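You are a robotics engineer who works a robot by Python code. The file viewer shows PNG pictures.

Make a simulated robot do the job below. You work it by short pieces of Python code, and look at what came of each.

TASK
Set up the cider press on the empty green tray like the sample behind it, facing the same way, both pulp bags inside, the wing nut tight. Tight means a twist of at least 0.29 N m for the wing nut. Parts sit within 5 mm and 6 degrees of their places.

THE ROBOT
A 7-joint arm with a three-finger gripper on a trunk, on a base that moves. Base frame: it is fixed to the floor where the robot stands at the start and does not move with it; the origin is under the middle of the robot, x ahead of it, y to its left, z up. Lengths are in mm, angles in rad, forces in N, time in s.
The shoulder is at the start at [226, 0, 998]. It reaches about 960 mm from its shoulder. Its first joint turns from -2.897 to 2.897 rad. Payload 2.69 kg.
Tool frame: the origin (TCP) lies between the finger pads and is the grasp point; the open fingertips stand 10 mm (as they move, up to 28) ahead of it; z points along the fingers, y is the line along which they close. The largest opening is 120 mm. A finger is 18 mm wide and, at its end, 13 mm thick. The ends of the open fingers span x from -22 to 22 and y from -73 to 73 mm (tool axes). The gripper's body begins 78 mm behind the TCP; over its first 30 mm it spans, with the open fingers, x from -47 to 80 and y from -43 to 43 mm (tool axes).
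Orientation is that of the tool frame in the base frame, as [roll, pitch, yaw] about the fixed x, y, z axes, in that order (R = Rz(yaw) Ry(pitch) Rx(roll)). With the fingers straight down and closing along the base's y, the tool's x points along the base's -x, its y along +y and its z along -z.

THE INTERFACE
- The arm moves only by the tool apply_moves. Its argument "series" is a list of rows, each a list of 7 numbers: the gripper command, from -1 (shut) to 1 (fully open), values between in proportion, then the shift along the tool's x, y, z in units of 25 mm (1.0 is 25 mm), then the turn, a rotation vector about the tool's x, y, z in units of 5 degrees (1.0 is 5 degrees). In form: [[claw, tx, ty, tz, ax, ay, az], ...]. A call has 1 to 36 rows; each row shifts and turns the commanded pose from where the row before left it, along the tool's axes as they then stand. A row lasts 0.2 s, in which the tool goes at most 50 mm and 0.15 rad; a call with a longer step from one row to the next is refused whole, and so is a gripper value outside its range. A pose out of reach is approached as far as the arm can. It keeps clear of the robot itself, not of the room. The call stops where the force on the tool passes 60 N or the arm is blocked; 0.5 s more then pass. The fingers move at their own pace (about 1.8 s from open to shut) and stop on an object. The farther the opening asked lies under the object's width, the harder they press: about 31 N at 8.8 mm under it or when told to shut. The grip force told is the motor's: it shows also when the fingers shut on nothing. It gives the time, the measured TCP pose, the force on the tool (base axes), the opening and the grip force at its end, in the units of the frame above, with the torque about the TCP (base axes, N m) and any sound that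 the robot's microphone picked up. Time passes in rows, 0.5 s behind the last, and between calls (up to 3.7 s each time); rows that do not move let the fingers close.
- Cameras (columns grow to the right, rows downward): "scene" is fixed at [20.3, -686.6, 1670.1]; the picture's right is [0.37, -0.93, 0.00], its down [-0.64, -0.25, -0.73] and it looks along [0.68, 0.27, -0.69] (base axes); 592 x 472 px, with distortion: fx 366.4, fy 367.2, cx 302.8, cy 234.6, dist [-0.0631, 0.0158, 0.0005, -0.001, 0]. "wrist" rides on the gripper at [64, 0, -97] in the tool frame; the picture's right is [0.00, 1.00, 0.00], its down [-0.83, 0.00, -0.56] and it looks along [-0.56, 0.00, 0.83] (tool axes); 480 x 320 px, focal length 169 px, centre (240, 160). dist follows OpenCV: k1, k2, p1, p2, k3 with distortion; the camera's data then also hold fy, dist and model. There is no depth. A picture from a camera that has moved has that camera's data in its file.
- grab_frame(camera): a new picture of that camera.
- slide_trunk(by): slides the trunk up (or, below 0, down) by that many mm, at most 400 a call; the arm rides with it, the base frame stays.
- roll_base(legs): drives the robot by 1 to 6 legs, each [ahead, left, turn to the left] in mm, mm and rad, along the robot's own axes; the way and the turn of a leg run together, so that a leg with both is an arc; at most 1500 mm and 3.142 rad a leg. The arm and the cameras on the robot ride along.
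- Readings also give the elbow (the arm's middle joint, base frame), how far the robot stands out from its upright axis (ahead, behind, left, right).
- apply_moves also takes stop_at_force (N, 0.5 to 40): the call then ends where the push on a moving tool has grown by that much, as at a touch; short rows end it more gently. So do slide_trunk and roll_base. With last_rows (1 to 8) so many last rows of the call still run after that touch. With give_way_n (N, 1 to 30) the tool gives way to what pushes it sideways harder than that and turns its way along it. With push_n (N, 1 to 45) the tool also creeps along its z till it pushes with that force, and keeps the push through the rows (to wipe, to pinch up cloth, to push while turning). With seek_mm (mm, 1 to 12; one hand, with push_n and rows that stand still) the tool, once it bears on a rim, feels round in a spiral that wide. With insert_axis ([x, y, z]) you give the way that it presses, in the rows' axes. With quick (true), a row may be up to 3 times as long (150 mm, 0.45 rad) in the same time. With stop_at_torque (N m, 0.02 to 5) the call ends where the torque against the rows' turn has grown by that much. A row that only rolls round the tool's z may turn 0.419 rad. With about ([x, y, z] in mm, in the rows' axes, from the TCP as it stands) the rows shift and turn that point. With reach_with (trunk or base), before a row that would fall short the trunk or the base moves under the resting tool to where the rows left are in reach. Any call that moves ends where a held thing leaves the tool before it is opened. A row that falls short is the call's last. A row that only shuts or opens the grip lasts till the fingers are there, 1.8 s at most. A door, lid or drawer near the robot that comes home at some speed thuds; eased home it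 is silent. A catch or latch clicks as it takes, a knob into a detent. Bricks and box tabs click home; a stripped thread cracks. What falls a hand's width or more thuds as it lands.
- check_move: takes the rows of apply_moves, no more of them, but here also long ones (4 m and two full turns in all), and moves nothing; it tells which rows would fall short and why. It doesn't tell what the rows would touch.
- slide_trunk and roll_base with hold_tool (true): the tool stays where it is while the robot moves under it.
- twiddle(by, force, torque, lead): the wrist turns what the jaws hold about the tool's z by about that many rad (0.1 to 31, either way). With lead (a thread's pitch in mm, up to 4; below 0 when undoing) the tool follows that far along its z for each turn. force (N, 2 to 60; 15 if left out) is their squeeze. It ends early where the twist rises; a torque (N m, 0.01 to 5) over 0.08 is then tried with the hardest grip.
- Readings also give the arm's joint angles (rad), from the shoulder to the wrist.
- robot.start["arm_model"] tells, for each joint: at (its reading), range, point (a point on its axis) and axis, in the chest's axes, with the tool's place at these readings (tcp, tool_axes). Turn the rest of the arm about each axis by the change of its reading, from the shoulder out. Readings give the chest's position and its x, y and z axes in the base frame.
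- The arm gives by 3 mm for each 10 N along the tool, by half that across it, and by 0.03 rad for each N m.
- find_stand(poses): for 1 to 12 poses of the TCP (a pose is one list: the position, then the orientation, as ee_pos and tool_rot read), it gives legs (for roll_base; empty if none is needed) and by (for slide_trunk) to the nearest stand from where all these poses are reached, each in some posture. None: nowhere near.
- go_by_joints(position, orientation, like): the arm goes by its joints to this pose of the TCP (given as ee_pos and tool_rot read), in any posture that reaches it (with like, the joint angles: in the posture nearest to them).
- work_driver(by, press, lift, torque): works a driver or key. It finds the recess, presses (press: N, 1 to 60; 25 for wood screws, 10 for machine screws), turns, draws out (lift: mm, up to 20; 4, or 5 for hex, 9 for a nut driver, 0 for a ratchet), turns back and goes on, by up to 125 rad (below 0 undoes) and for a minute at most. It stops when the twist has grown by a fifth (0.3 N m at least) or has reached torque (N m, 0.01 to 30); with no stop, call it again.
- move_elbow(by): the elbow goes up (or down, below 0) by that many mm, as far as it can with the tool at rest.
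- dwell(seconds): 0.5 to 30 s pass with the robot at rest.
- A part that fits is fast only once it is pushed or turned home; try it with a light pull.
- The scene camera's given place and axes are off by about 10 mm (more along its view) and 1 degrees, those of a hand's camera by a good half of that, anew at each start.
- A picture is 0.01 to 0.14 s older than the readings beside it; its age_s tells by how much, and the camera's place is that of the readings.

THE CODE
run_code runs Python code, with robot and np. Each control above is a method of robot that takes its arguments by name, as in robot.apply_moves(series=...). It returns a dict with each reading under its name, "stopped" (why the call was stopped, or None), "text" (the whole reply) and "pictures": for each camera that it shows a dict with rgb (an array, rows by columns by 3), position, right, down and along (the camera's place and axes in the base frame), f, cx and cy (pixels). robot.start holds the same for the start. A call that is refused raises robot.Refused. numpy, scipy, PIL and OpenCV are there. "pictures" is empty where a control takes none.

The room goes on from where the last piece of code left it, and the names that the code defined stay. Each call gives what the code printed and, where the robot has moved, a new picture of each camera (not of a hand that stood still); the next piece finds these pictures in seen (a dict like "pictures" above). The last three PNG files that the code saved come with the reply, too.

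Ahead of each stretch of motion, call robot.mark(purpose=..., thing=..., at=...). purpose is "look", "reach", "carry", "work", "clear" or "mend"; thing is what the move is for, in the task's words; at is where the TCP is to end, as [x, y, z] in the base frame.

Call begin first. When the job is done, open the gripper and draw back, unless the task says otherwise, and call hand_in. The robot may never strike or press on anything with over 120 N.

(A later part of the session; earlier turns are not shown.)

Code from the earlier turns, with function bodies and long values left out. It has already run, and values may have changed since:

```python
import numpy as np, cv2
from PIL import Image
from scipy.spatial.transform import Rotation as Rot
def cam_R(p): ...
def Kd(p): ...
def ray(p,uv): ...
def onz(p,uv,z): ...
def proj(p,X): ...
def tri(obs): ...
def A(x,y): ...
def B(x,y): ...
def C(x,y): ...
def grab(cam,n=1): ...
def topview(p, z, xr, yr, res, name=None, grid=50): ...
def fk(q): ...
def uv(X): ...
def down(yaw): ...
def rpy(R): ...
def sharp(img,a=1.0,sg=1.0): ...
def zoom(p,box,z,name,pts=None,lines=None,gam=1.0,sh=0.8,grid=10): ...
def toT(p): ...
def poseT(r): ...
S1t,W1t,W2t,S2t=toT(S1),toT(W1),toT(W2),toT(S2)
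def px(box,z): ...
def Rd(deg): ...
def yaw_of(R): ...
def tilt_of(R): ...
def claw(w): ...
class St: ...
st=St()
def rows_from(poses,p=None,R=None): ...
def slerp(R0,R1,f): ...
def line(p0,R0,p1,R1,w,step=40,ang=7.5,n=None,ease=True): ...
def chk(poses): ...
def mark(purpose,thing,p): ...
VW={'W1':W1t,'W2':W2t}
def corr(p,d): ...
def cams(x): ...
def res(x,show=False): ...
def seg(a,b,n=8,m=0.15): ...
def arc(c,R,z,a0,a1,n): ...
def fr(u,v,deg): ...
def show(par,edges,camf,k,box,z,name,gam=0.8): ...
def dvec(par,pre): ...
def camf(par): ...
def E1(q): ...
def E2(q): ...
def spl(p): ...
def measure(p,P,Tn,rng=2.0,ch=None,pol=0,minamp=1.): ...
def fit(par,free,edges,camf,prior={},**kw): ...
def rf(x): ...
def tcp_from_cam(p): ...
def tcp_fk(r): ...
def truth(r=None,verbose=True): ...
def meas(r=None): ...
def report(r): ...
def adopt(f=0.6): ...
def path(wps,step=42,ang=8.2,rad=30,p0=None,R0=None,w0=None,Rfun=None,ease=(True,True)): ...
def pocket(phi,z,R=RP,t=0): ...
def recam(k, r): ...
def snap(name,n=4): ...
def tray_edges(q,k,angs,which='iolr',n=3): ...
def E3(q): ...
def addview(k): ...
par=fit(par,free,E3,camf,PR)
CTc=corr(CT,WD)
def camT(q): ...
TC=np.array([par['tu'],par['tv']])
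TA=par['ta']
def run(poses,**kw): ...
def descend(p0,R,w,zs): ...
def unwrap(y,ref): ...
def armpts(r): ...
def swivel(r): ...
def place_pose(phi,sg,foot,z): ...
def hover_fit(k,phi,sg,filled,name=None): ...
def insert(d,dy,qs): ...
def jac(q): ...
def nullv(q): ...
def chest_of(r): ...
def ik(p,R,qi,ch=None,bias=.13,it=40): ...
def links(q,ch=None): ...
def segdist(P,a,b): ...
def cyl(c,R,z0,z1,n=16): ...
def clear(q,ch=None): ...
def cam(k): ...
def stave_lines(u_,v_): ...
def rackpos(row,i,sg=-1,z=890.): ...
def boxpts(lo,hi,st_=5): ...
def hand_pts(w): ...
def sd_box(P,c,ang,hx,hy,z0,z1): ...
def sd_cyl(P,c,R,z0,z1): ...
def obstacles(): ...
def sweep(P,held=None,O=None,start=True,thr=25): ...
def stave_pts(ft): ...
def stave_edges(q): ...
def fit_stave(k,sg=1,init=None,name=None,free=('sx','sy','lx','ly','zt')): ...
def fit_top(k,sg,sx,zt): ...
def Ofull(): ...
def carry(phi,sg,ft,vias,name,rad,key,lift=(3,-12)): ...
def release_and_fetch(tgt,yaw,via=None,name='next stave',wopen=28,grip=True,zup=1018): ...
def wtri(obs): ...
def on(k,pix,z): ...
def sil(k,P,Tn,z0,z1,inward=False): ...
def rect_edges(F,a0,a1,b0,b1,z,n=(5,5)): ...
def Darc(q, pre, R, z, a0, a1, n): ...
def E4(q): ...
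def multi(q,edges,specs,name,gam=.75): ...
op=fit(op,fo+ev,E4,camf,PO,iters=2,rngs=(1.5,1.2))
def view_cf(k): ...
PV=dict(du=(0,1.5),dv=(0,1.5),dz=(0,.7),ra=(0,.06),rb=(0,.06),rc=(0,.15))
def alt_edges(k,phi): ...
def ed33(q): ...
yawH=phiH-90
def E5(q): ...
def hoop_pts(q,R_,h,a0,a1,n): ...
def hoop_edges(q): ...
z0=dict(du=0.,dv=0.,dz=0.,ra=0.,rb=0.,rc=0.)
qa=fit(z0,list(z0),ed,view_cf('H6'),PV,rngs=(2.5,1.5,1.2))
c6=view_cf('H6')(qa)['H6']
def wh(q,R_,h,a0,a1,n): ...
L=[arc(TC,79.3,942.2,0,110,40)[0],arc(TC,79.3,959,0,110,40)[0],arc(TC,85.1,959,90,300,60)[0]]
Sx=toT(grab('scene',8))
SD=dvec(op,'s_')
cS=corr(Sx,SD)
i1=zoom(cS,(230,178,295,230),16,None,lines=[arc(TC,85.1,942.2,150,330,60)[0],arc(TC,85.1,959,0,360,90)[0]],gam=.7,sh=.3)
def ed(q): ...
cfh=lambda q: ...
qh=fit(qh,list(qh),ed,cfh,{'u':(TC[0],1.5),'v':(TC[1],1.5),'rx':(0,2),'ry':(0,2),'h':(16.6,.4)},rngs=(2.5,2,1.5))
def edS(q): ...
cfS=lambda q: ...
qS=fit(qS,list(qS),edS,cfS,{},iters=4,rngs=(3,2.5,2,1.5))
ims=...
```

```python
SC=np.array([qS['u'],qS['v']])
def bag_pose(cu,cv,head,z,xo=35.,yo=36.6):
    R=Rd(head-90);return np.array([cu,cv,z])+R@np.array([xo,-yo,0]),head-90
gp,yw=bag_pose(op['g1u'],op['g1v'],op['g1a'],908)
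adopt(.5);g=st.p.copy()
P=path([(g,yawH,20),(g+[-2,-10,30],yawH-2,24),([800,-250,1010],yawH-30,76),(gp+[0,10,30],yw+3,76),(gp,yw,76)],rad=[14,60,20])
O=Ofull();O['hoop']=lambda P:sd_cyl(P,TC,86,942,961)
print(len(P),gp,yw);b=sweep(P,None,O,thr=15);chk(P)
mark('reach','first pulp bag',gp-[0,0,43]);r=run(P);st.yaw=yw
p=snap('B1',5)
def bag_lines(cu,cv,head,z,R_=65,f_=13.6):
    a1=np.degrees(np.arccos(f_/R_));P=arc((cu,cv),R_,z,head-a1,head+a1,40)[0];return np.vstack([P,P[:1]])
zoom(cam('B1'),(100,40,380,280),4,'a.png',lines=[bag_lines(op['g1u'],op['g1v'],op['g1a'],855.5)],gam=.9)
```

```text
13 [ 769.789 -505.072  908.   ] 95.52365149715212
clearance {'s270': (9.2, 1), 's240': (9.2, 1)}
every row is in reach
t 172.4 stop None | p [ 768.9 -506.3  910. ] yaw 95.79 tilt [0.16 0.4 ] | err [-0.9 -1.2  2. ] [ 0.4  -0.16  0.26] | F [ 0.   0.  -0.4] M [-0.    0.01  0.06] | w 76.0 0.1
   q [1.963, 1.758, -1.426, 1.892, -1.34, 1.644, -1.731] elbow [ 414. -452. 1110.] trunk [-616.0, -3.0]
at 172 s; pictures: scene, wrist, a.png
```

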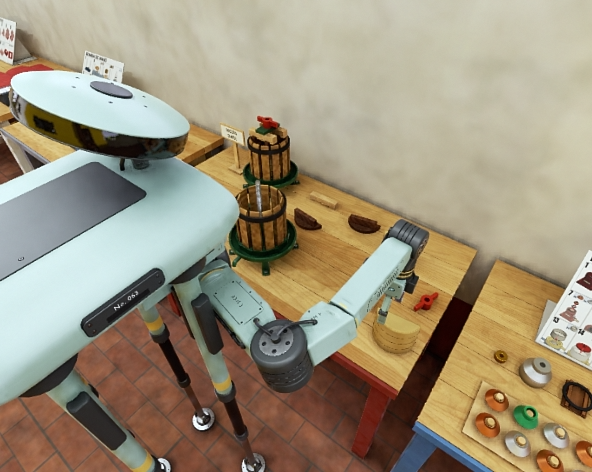

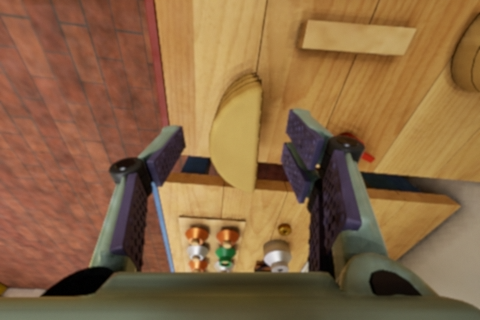

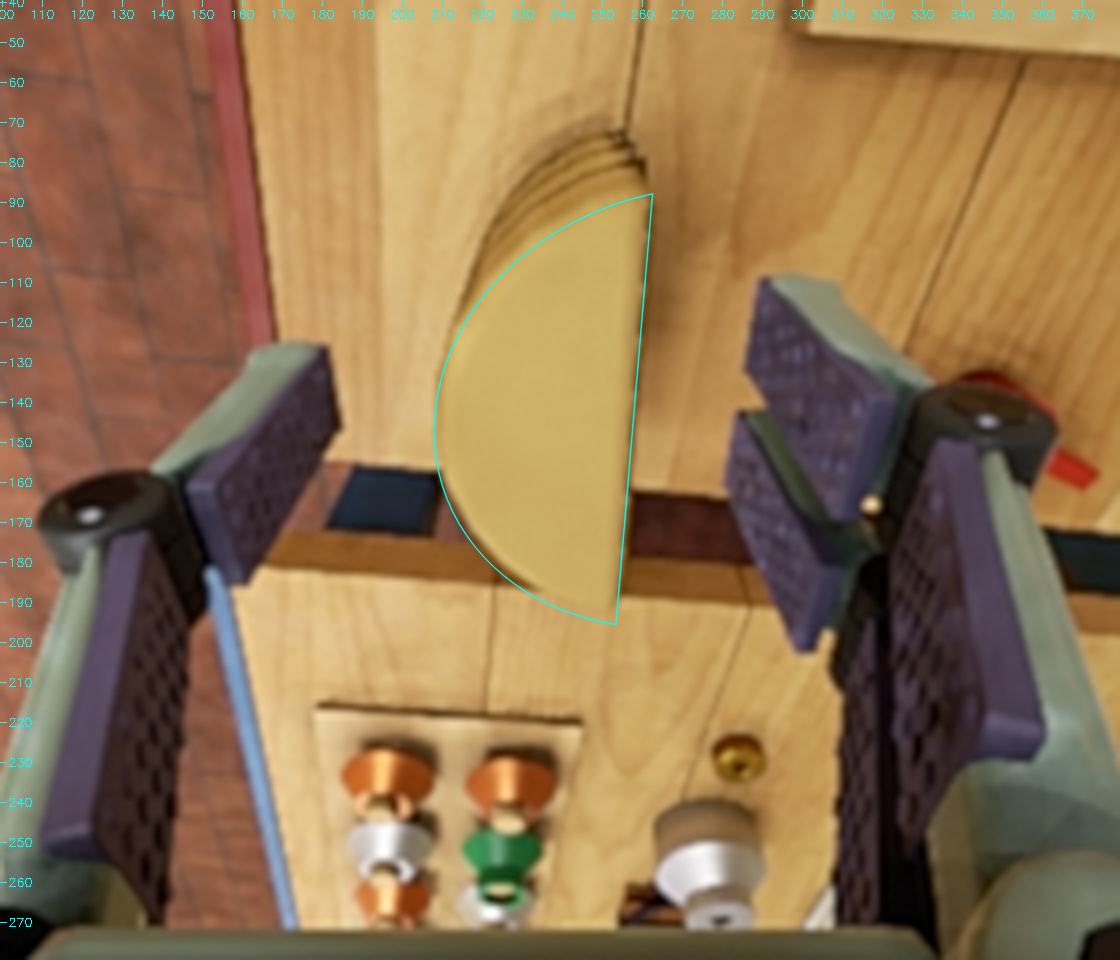

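```python
def bag_edges(q,k,pre='g1',which=('arc','fl'),rng=(-70,70)):
    F=fr(q[pre+'u'],q[pre+'v'],q[pre+'a']);E=[]
    if 'arc' in which:
        for a0 in np.linspace(rng[0],rng[1],5)[:-1]: E.append((k,pre+'arc%d'%a0,Darc(q,pre,q['gR'],q['gz'],a0,a0+(rng[1]-rng[0])/4-4,5),dict(minamp=.5)))
    if 'fl' in which: E.append((k,pre+'fl',seg(F(q['g0'],55,q['gz']),F(q['g0'],-55,q['gz']),10,.05),dict(minamp=.5)))
    return E
bq={k:op[k] for k in ('g1u','g1v','g1a','gR','g0')};bq['gz']=854.
cfb=lambda q:{'B1':cam('B1'),'H3':cam('H3'),'W19':cam('W19')}
bq=fit(bq,list(bq),lambda q:bag_edges(q,'B1')+bag_edges(q,'H3')+bag_edges(q,'W19'),cfb,{},iters=3,rngs=(2.5,2,1.5))
Ls=[bag_lines(bq['g1u'],bq['g1v'],bq['g1a'],z,bq['gR'],bq['g0']) for z in (bq['gz'],800,745.4)]
i1=zoom(cam('B1'),(195,60,275,205),6,None,lines=Ls,gam=1.);i2=zoom(cam('H3'),(45,30,165,175),6,None,lines=Ls,gam=1.)
Image.fromarray(np.hstack([i1,i2])).save('a.png')
zoom(cam('H3'),(45,35,165,110),10,'b.png',gam=1.)
```

```text
g1u=808.96(0.46)  g1v=-533.64(0.26)  g1a=186.44(0.29)  gR=64.11(0.38)  g0=13.21(0.49)  gz=853.44(0.33)
edges 15 off: ['B1/g1arc-35:-0.50', 'H3/g1arc-70:0.81', 'H3/g1arc0:0.87', 'H3/g1fl:0.31', 'W19/g1arc0:none', 'W19/g1arc35:-0.70', 'W19/g1fl:-1.45']
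at 172 s; pictures: a.png, b.png
```

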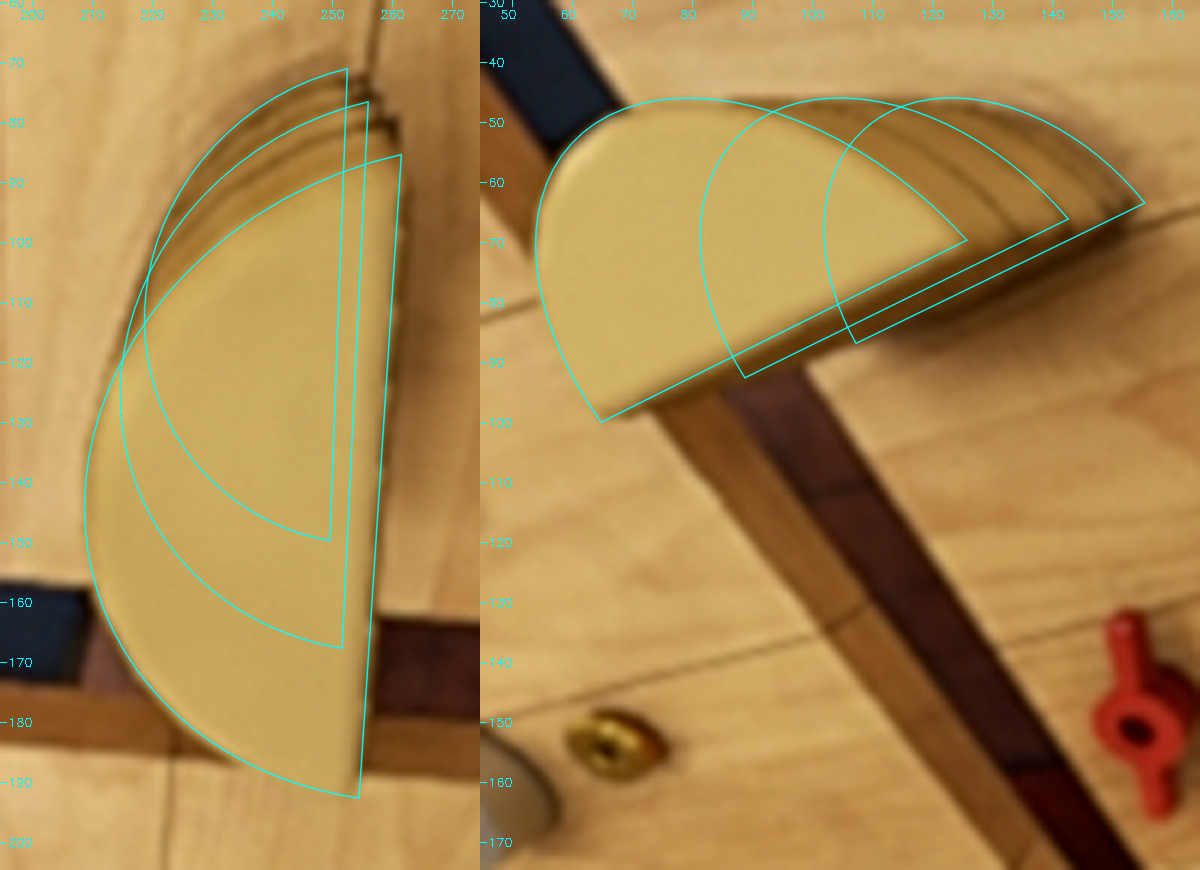

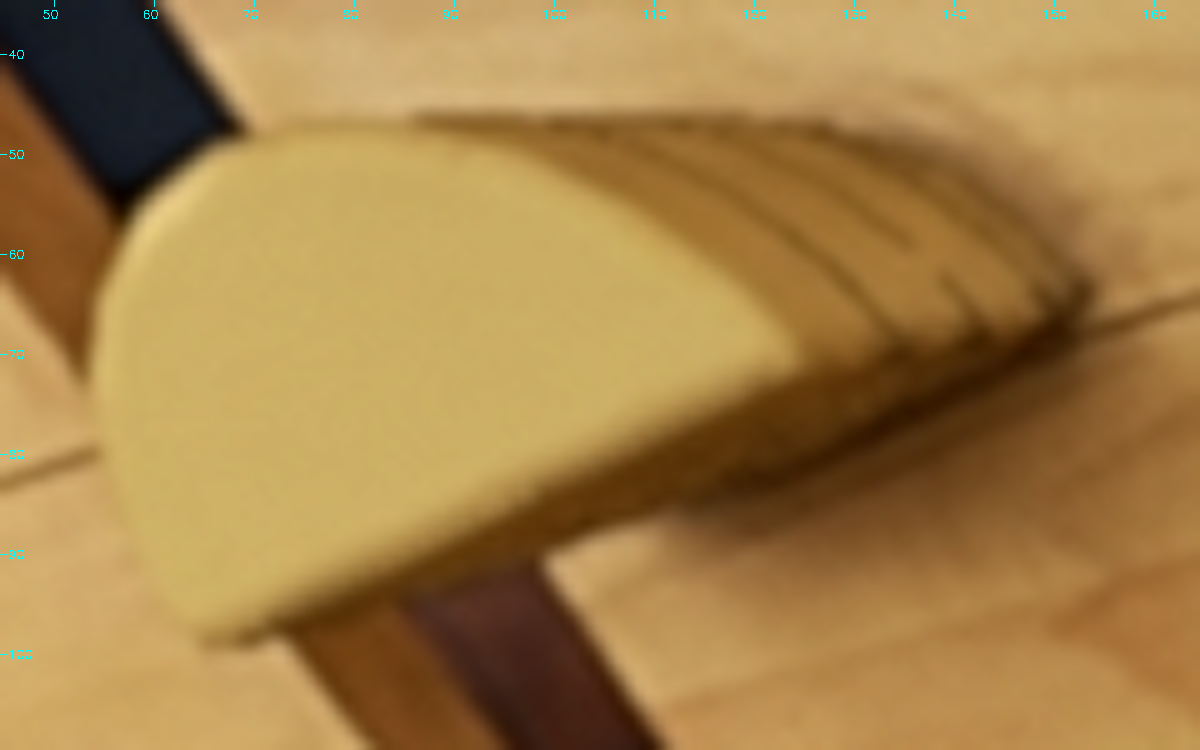

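```python
def bag_wire(cu,cv,head,zs,R_,f_):
    Ls=[bag_lines(cu,cv,head,z,R_,f_) for z in zs];Ls+=[np.array([L_[i] for L_ in Ls]) for i in (0,39)];return Ls
Ls=bag_wire(bq['g1u'],bq['g1v'],bq['g1a'],(bq['gz'],800,745.4),bq['gR'],bq['g0'])
ims=[]
for k in ('W10','H4','H6'):
    c_=cam(k);uvs=proj(c_,np.vstack(Ls));x0,y0=np.maximum(uvs.min(0)-8,0).astype(int);x0=min(x0,480-70);y0=min(y0,320-70)
    ims.append(np.vstack([zoom(c_,(x0,y0,x0+70,y0+70),7,None,lines=Ls,gam=1.),zoom(c_,(x0,y0,x0+70,y0+70),7,None,gam=1.)]))
Image.fromarray(np.hstack(ims)).save('a.png')
L2=bag_wire(op['g2u'],op['g2v'],op['g2a'],(853.4,800,745.4),bq['gR'],bq['g0'])
ims=[]
for k in ('B1','W17','H2'):
    c_=cam(k);uvs=proj(c_,np.vstack(L2));x0,y0=np.maximum(uvs.min(0)-8,0).astype(int);x0=min(x0,480-100);y0=min(y0,320-100)
    ims.append(np.vstack([zoom(c_,(x0,y0,x0+100,y0+100),5,None,lines=L2,gam=1.),zoom(c_,(x0,y0,x0+100,y0+100),5,None,gam=1.)]))
Image.fromarray(np.hstack(ims)).save('b.png')
zoom(corr(S1t,SD),(362,298,432,362),14,'c.png',lines=Ls,gam=1.,sh=.3)
```

```text
at 172 s; pictures: a.png, b.png, c.png
```

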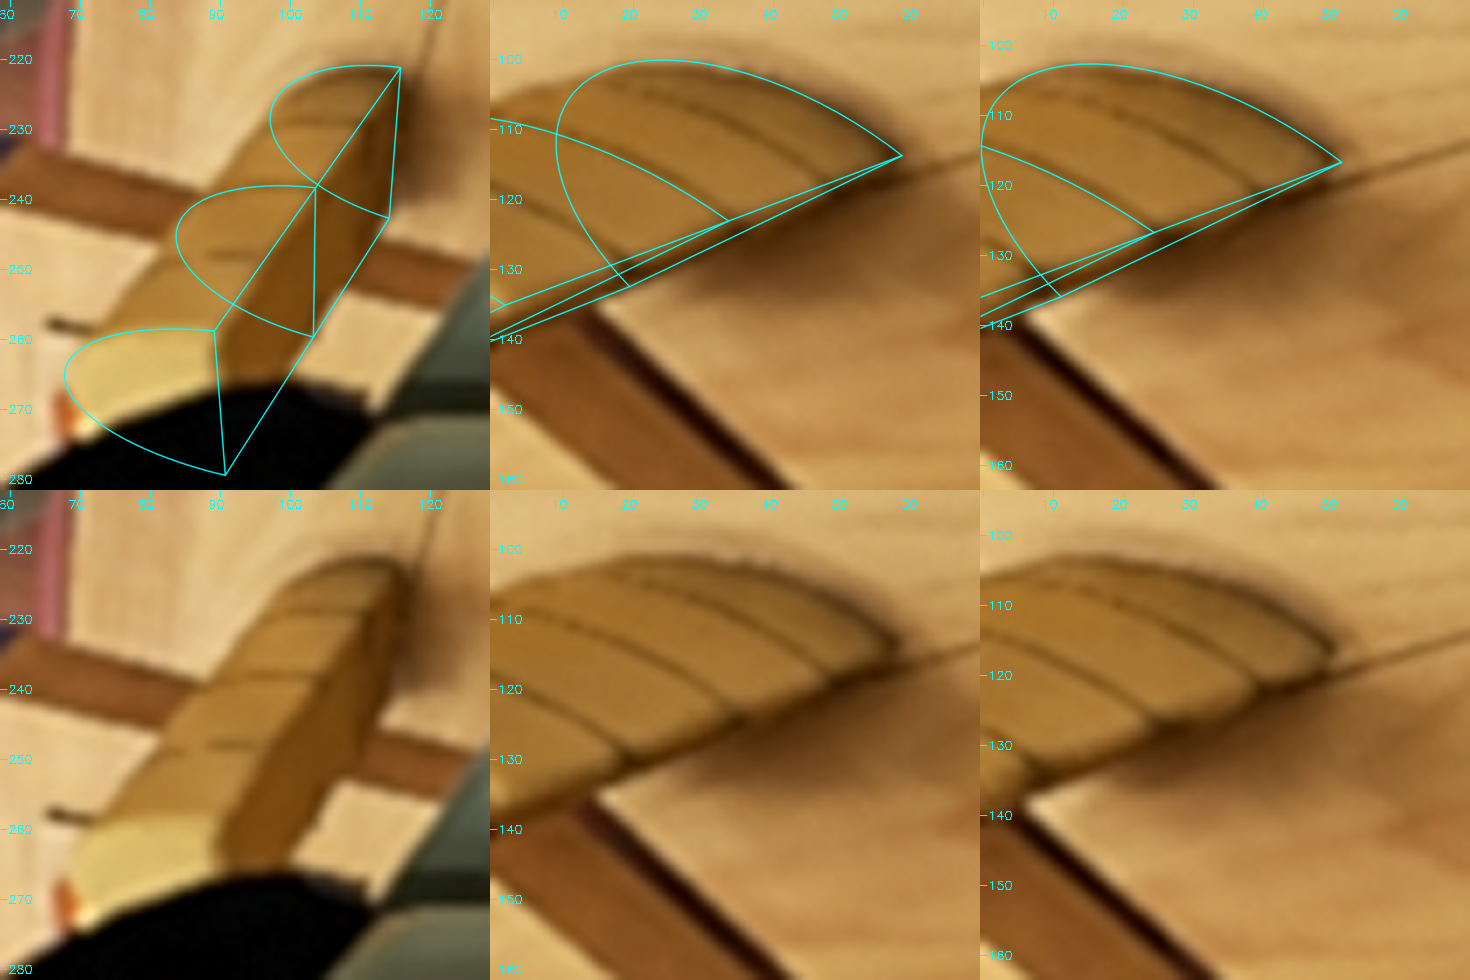

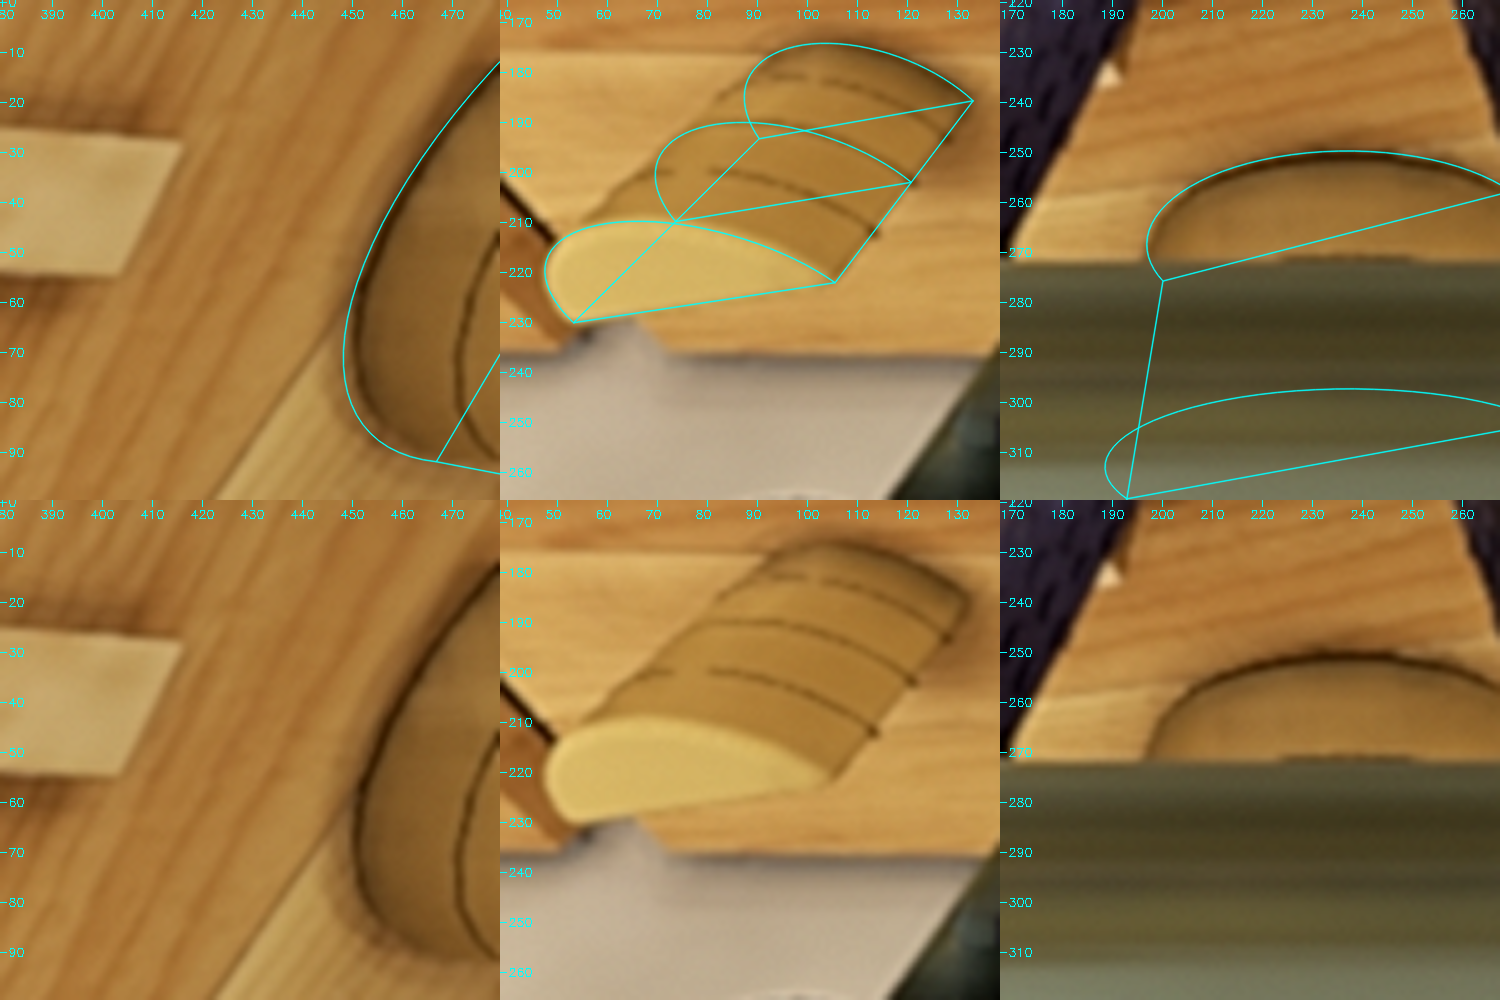

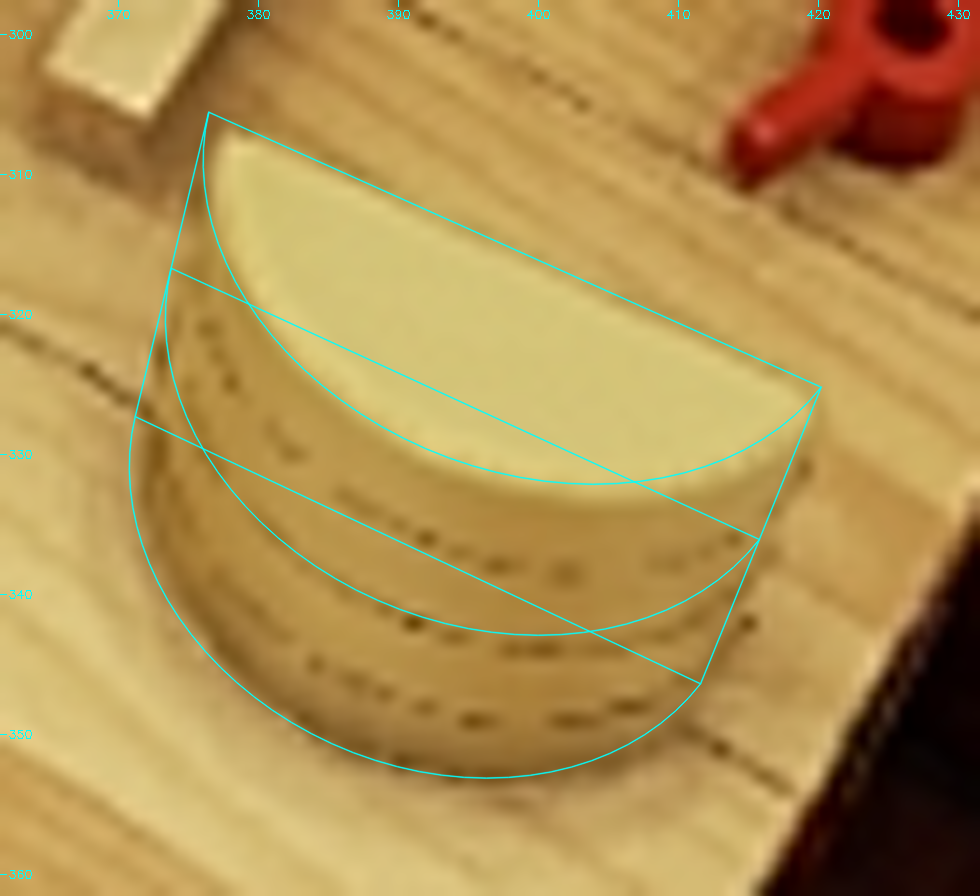

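```python
BF=10.8;BR=64.5
gp,yw=bag_pose(bq['g1u'],bq['g1v'],bq['g1a'],862.,yo=35.)
adopt(.7);R=Rd(yw)
P=[(np.r_[gp[:2],z],R,68) for z in (895,876,866,862)]+[(gp,R,0.)]
r=run(P)
p=snap('B2',4)
Ls=bag_wire(bq['g1u'],bq['g1v'],bq['g1a'],(853.4,800,745.4),BR,BF)
zoom(cam('B2'),(130,30,350,270),4,'a.png',lines=Ls,gam=1.)
```

```text
t 174.7 stop None | p [ 770.5 -501.2  861. ] yaw 96.19 tilt [ 0.01 -0.29] | err [ 0.2  1.6 -1. ] [-0.29 -0.01 -0.26] | F [-1.5  0.9  0. ] M [ 0.02 -0.05 -0.06] | w 47.7 30.6
   q [1.962, 1.703, -1.51, 1.941, -1.429, 1.58, -1.705] elbow [ 411. -457. 1087.] trunk [-616.0, -3.0]
at 175 s; pictures: scene, wrist, a.png
```

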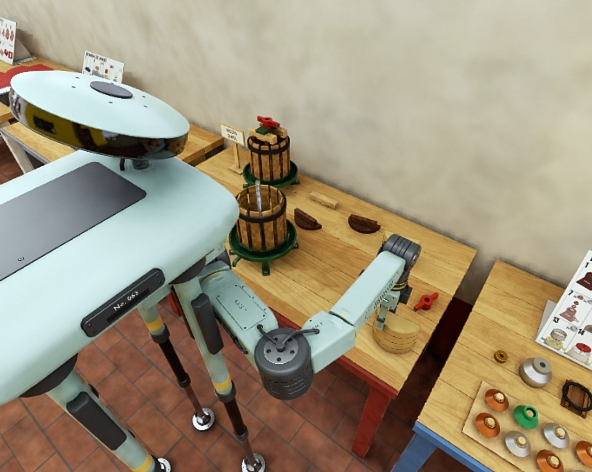

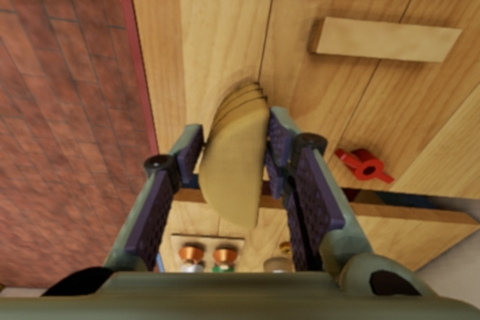

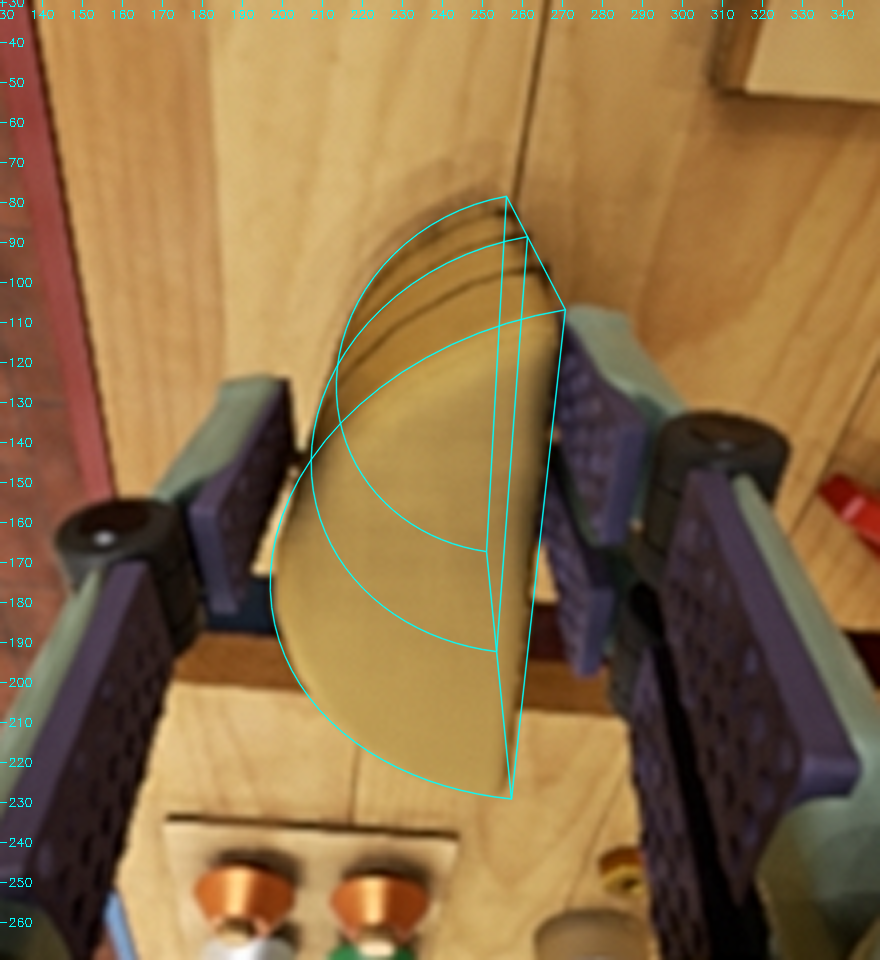

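```python
mark('carry','first pulp bag',bag_pose(TC[0],TC[1],270,1003,yo=35.)[0])
g=st.p.copy()
r=run([(g+[0,0,z],st.R,0) for z in (6,20,38)])
p=snap('B3',4)
def bagT(q,z,R_=None):   # outline in the tool frame, z below the top
    P=bag_lines(0,0,-90+q['ra'],0,BR if R_ is None else R_,BF);P[:,2]=z
    return P@Rot.from_euler('xy',[q['rx'],q['ry']],degrees=True).as_matrix().T+[q['cx'],q['cy'],q['cz']]
bt=dict(cx=-35.,cy=35.,cz=7.6,ra=0.,rx=0.,ry=0.)
def showT(k,Ls,box,z,name=None,gam=1.):
    c_=dict(CTc);c_['rgb']=VW[k]['rgb'];return zoom(c_,box,z,name,lines=Ls,gam=gam)
Image.fromarray(np.hstack([showT(k,[bagT(bt,z) for z in (0,54,108)],(180,60,300,240),5) for k in ('B2','B3')])).save('a.png')
```

```text
t 175.7 stop None | p [ 771.6 -500.7  900.4] yaw 96.30 tilt [-0.12 -0.03] | err [1.4 2.1 0.4] [-0.03  0.12 -0.14] | F [-0.4 -0.5 -5.6] M [ 0.19  0.01 -0.01] | w 47.7 30.0
   q [1.957, 1.751, -1.443, 1.915, -1.358, 1.63, -1.716] elbow [ 415. -455. 1108.] trunk [-616.0, -3.0]
at 176 s; pictures: scene, wrist, a.png
```

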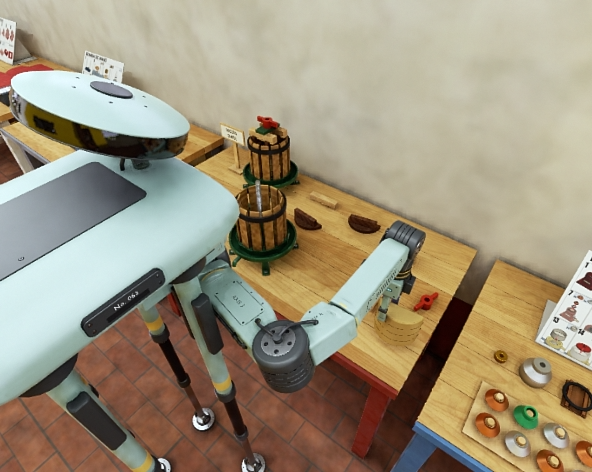

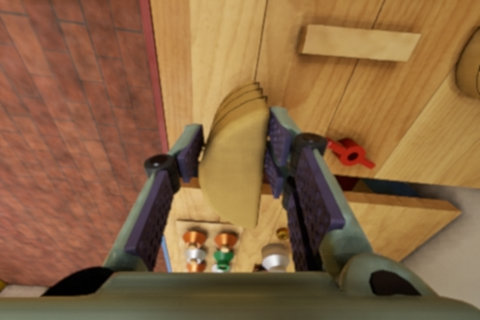

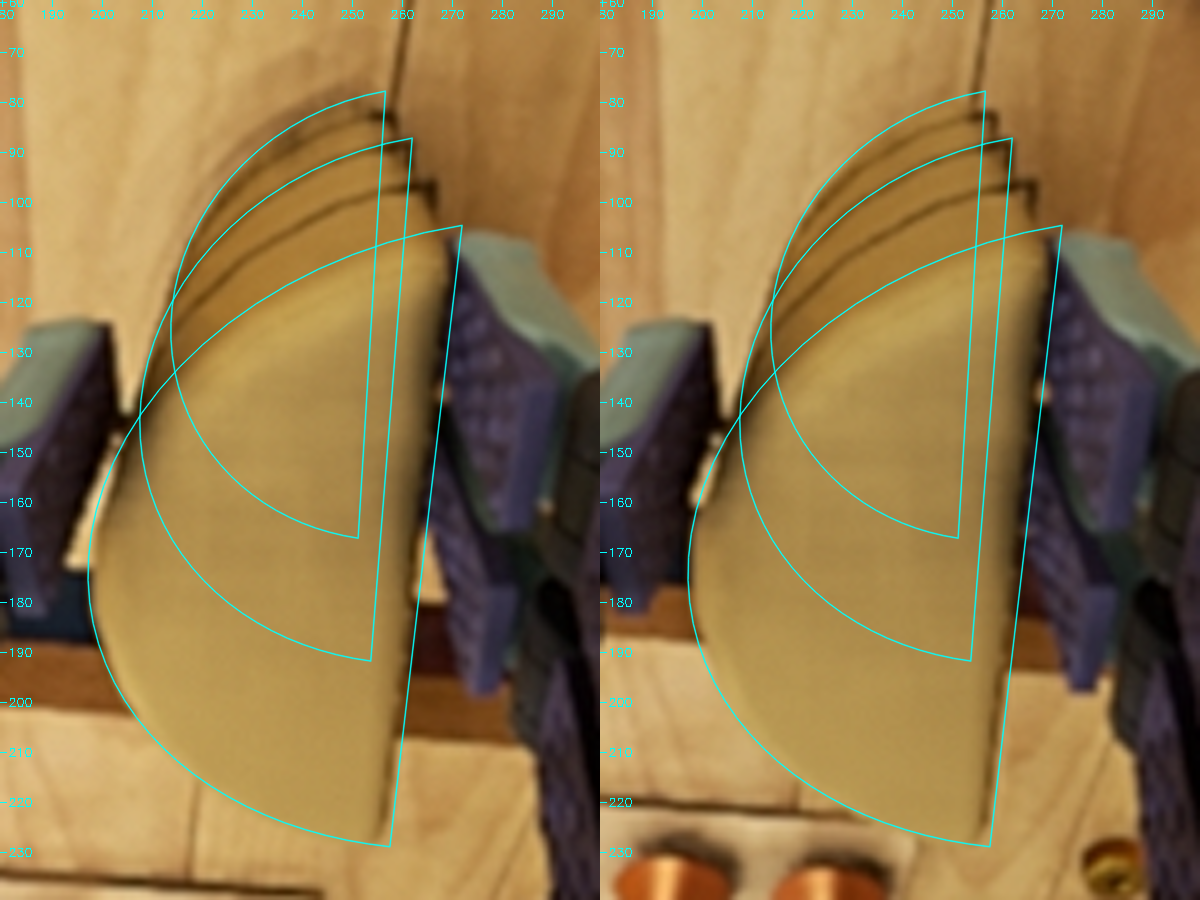

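```python
bt.update(cx=-36.)
def bag_pts(q): 
    Ps=[]
    for z in np.linspace(0,108.5,12):
        L_=bagT(q,z);Ps+=[L_,L_[0]+(L_[39]-L_[0])*np.linspace(0,1,26)[:,None]]
    return np.vstack(Ps)
def Obasket():
    O=Ofull();O['hoop']=lambda P:np.maximum(sd_cyl(P,TC,85.5,942,961),79-np.linalg.norm(P[:,:2]-TC,axis=1));return O
adopt(.6);g=st.p.copy();y0=unwrap(yaw_of(st.R),96)
tp,yt=bag_pose(TC[0],TC[1],270+TA,1102,xo=36.,yo=35.)
P=path([(g,y0,0),([778,-440,1010],y0+10,0),([805,-250,1112],yt-22,0),(tp+[0,-45,10],yt,0),(tp+[0,-3,0],yt,0)],step=36,ang=7,rad=[50,60,20])
print(len(P));b=sweep(P,bag_pts(bt),Obasket(),thr=12);o=chk(P)
if min(v[0] for v in b.values())>3 and 'every row' in o['text']:
    r=run(P);st.yaw=yt;p=snap('B4',6)
    tops=[]
    for an in range(0,360,30):
        F=fr(TC[0],TC[1],an+TA);tops.append(np.array([F(69.6,-15,974.5),F(69.6,15,974.5),F(73.2,15,974.5),F(73.2,-15,974.5),F(69.6,-15,974.5)]))
    zoom(cam('B4'),(170,20,370,240),5,'a.png',lines=tops+[arc(TC,6,1040.2,0,360,20)[0]],gam=.8)
```

```text
18
clearance {'spindle': (5.5, 18)}
every row is in reach
t 179.8 stop None | p [ 809.1  -36.8 1101. ] yaw 179.81 tilt [-0.33 -0.26] | err [ 1.5 -0.5 -1. ] [-0.26  0.33 -0.12] | F [ 0.1  0.1 -4.8] M [0.01 0.19 0.  ] | w 47.7 30.2
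   q [1.014, 2.059, -0.913, 2.086, -0.799, 1.819, -1.808] elbow [ 702. -364. 1222.] trunk [-616.0, -3.0]
at 180 s; pictures: scene, wrist, a.png
```

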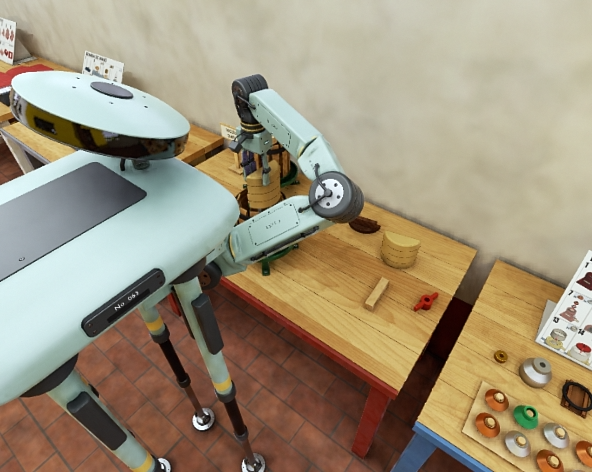

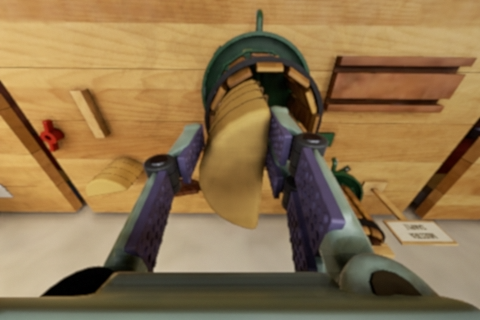

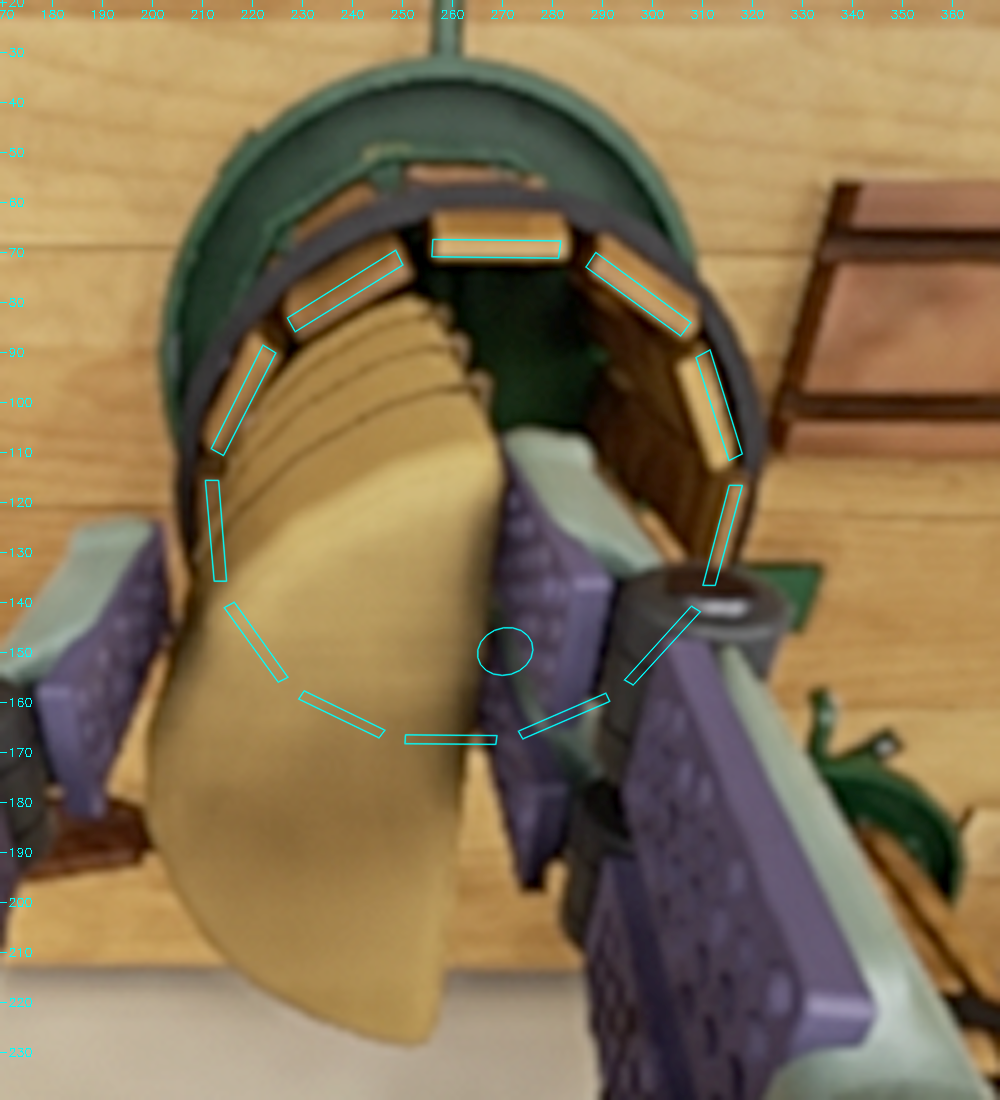

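```python
def ed(q): return [('B4','rim',arc(TC,par['rimR'],par['rimz'],a0,a0+35,8),dict(ch=[1,0,0])) for a0 in (135,187,225)]+[('B4','hoop',arc(TC+[.4,-1.],85.1,960.6,a0,a0+30,6),dict(ch=[1,0,0])) for a0 in (100,)]
qa=fit(z0,list(z0),ed,view_cf('B4'),PV,rngs=(2.5,1.5,1.2));c_=view_cf('B4')(qa)['B4']
Rcw=cam_R(c_).T@cam_R(CTc);toW=lambda P:c_['position']+(np.array(P)-CTc['position'])@Rcw.T
bc=toW([bt['cx'],bt['cy'],bt['cz']+108.5]);print('bag bottom centre',bc,'tray',TC)
Image.fromarray(np.hstack([showT(k,[bagT(bt,z) for z in (0,54,108)],(180,60,300,240),5) for k in ('B3','B4')])).save('b.png')
tgt=TC+[0,-0.6];d=tgt-bc[:2];print(d)
if np.linalg.norm(d)<5:
    Rn=Rot.from_matrix(Rd(yt)@st.mR.T).as_matrix()@st.R
    sh_=(Rn-st.R)@np.array([bt['cx'],bt['cy'],116.]);p0=st.p+[d[0]-sh_[0],d[1]-sh_[1],0];dz=st.p[2]-st.mp[2]
    r=run(descend(p0,Rn,0,np.r_[1098,1093,np.arange(1088,1007,-5.),1004.5]+dz),stop_at_force=5)
    p=snap('B5',4);zoom(cam('B5'),(130,0,400,260),4,'a.png',gam=.8)
```

```text
du=-0.30(0.37)  dv=-1.30(0.35)  dz=-1.01(0.93)  ra=0.01(0.06)  rb=0.01(0.06)  rc=-0.00(0.15)
edges 4 off: []
bag bottom centre [844.268  -3.782 983.569] tray [843.662   1.572]
[-0.606  4.754]
t 184.3 stop None | p [ 808.3  -31.6 1001.8] yaw 179.87 tilt [0.5  0.13] | err [ 1.8  0.7 -3.7] [-0.13 -0.16 -0.19] | F [ 0.4 -0.4 -5.8] M [-0.03  0.17 -0.02] | w 47.7 30.0
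   q [1.018, 1.953, -1.075, 2.3, -0.967, 1.648, -1.744] elbow [ 712. -382. 1188.] trunk [-616.0, -3.0]
at 184 s; pictures: scene, wrist, b.png, a.png
```

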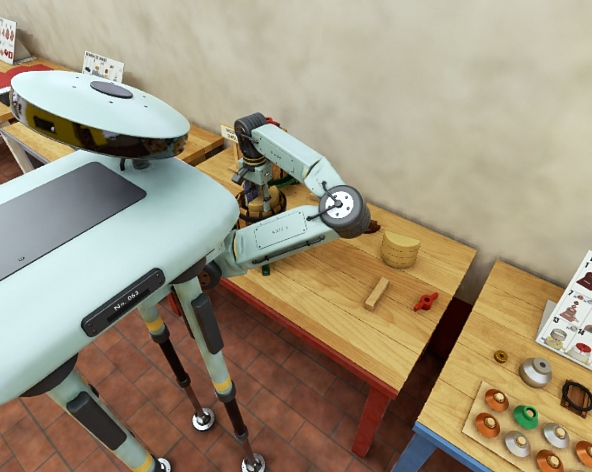

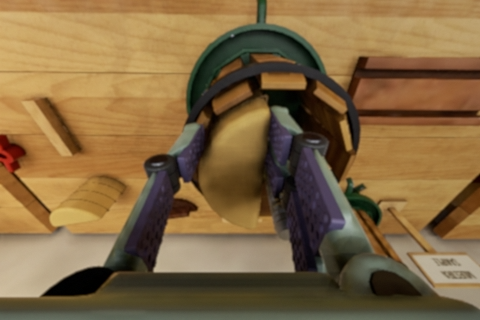

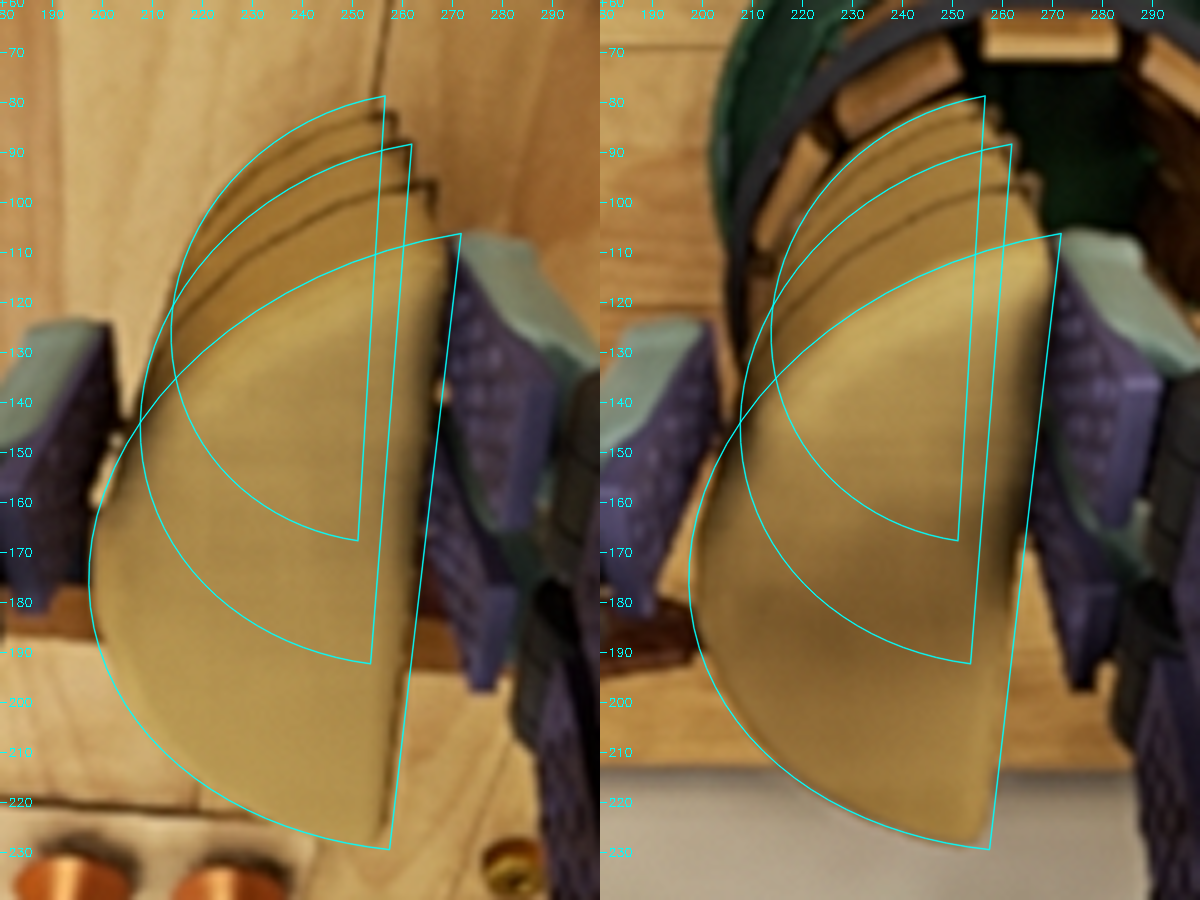

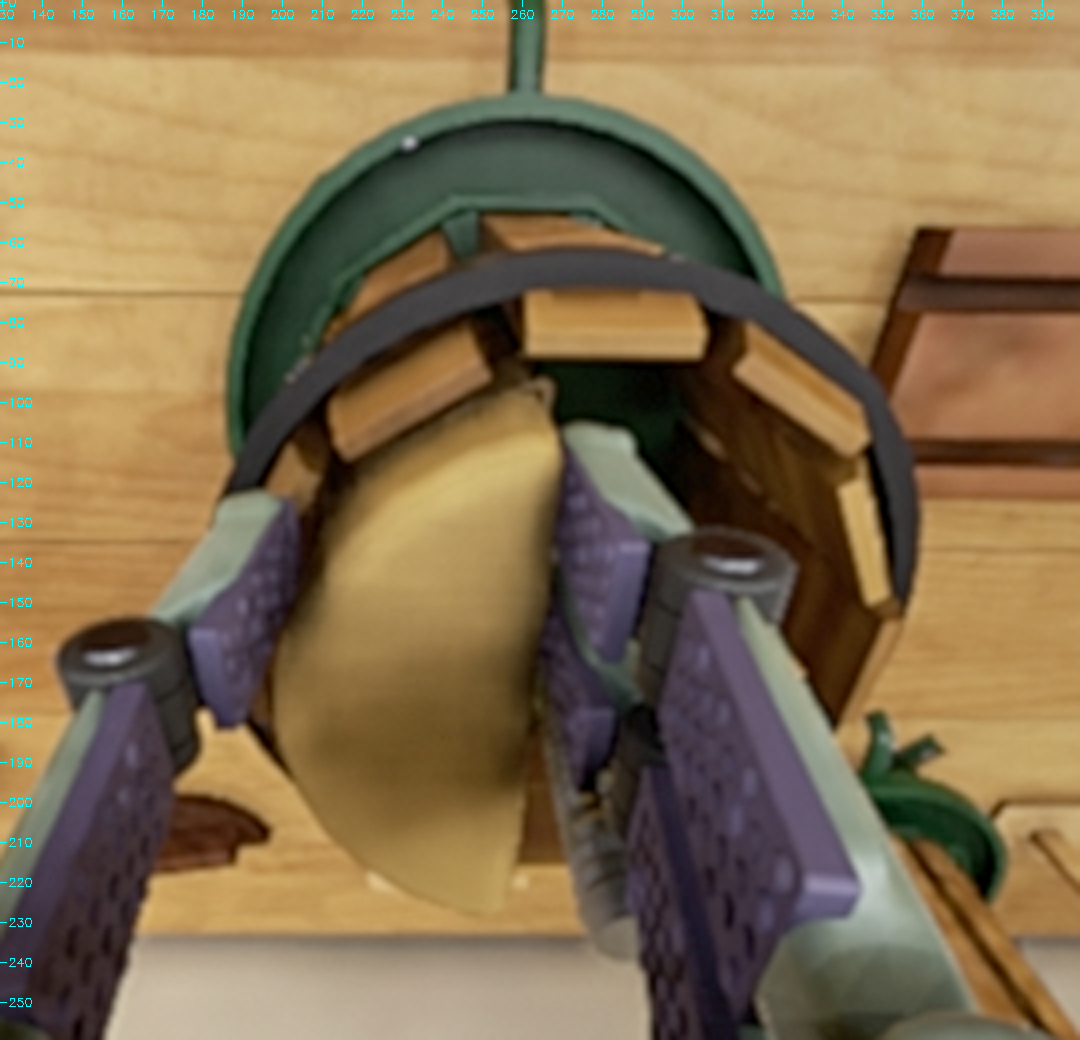

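```python
mark('clear','first pulp bag',st.p)
r=run([(st.p,st.R,62)])
p=snap('B6',5)
zoom(cam('B6'),(150,30,370,250),5,'a.png',gam=.6,lines=[bag_lines(TC[0],TC[1],270,931,BR,BF)])
```

```text
t 185.0 stop None | p [ 808.6  -31.5 1002.1] yaw 179.91 tilt [0.52 0.19] | err [ 2.2  0.7 -3.4] [-0.07 -0.19 -0.15] | F [-0.3  0.2  0.4] M [-0.01  0.01  0.01] | w 62.0 0.0
   q [1.016, 1.951, -1.075, 2.299, -0.969, 1.649, -1.745] elbow [ 712. -382. 1188.] trunk [-616.0, -3.0]
   >> mean force: [-0.01, 0.05, -1.49]
at 185 s; pictures: scene, wrist, a.png
```

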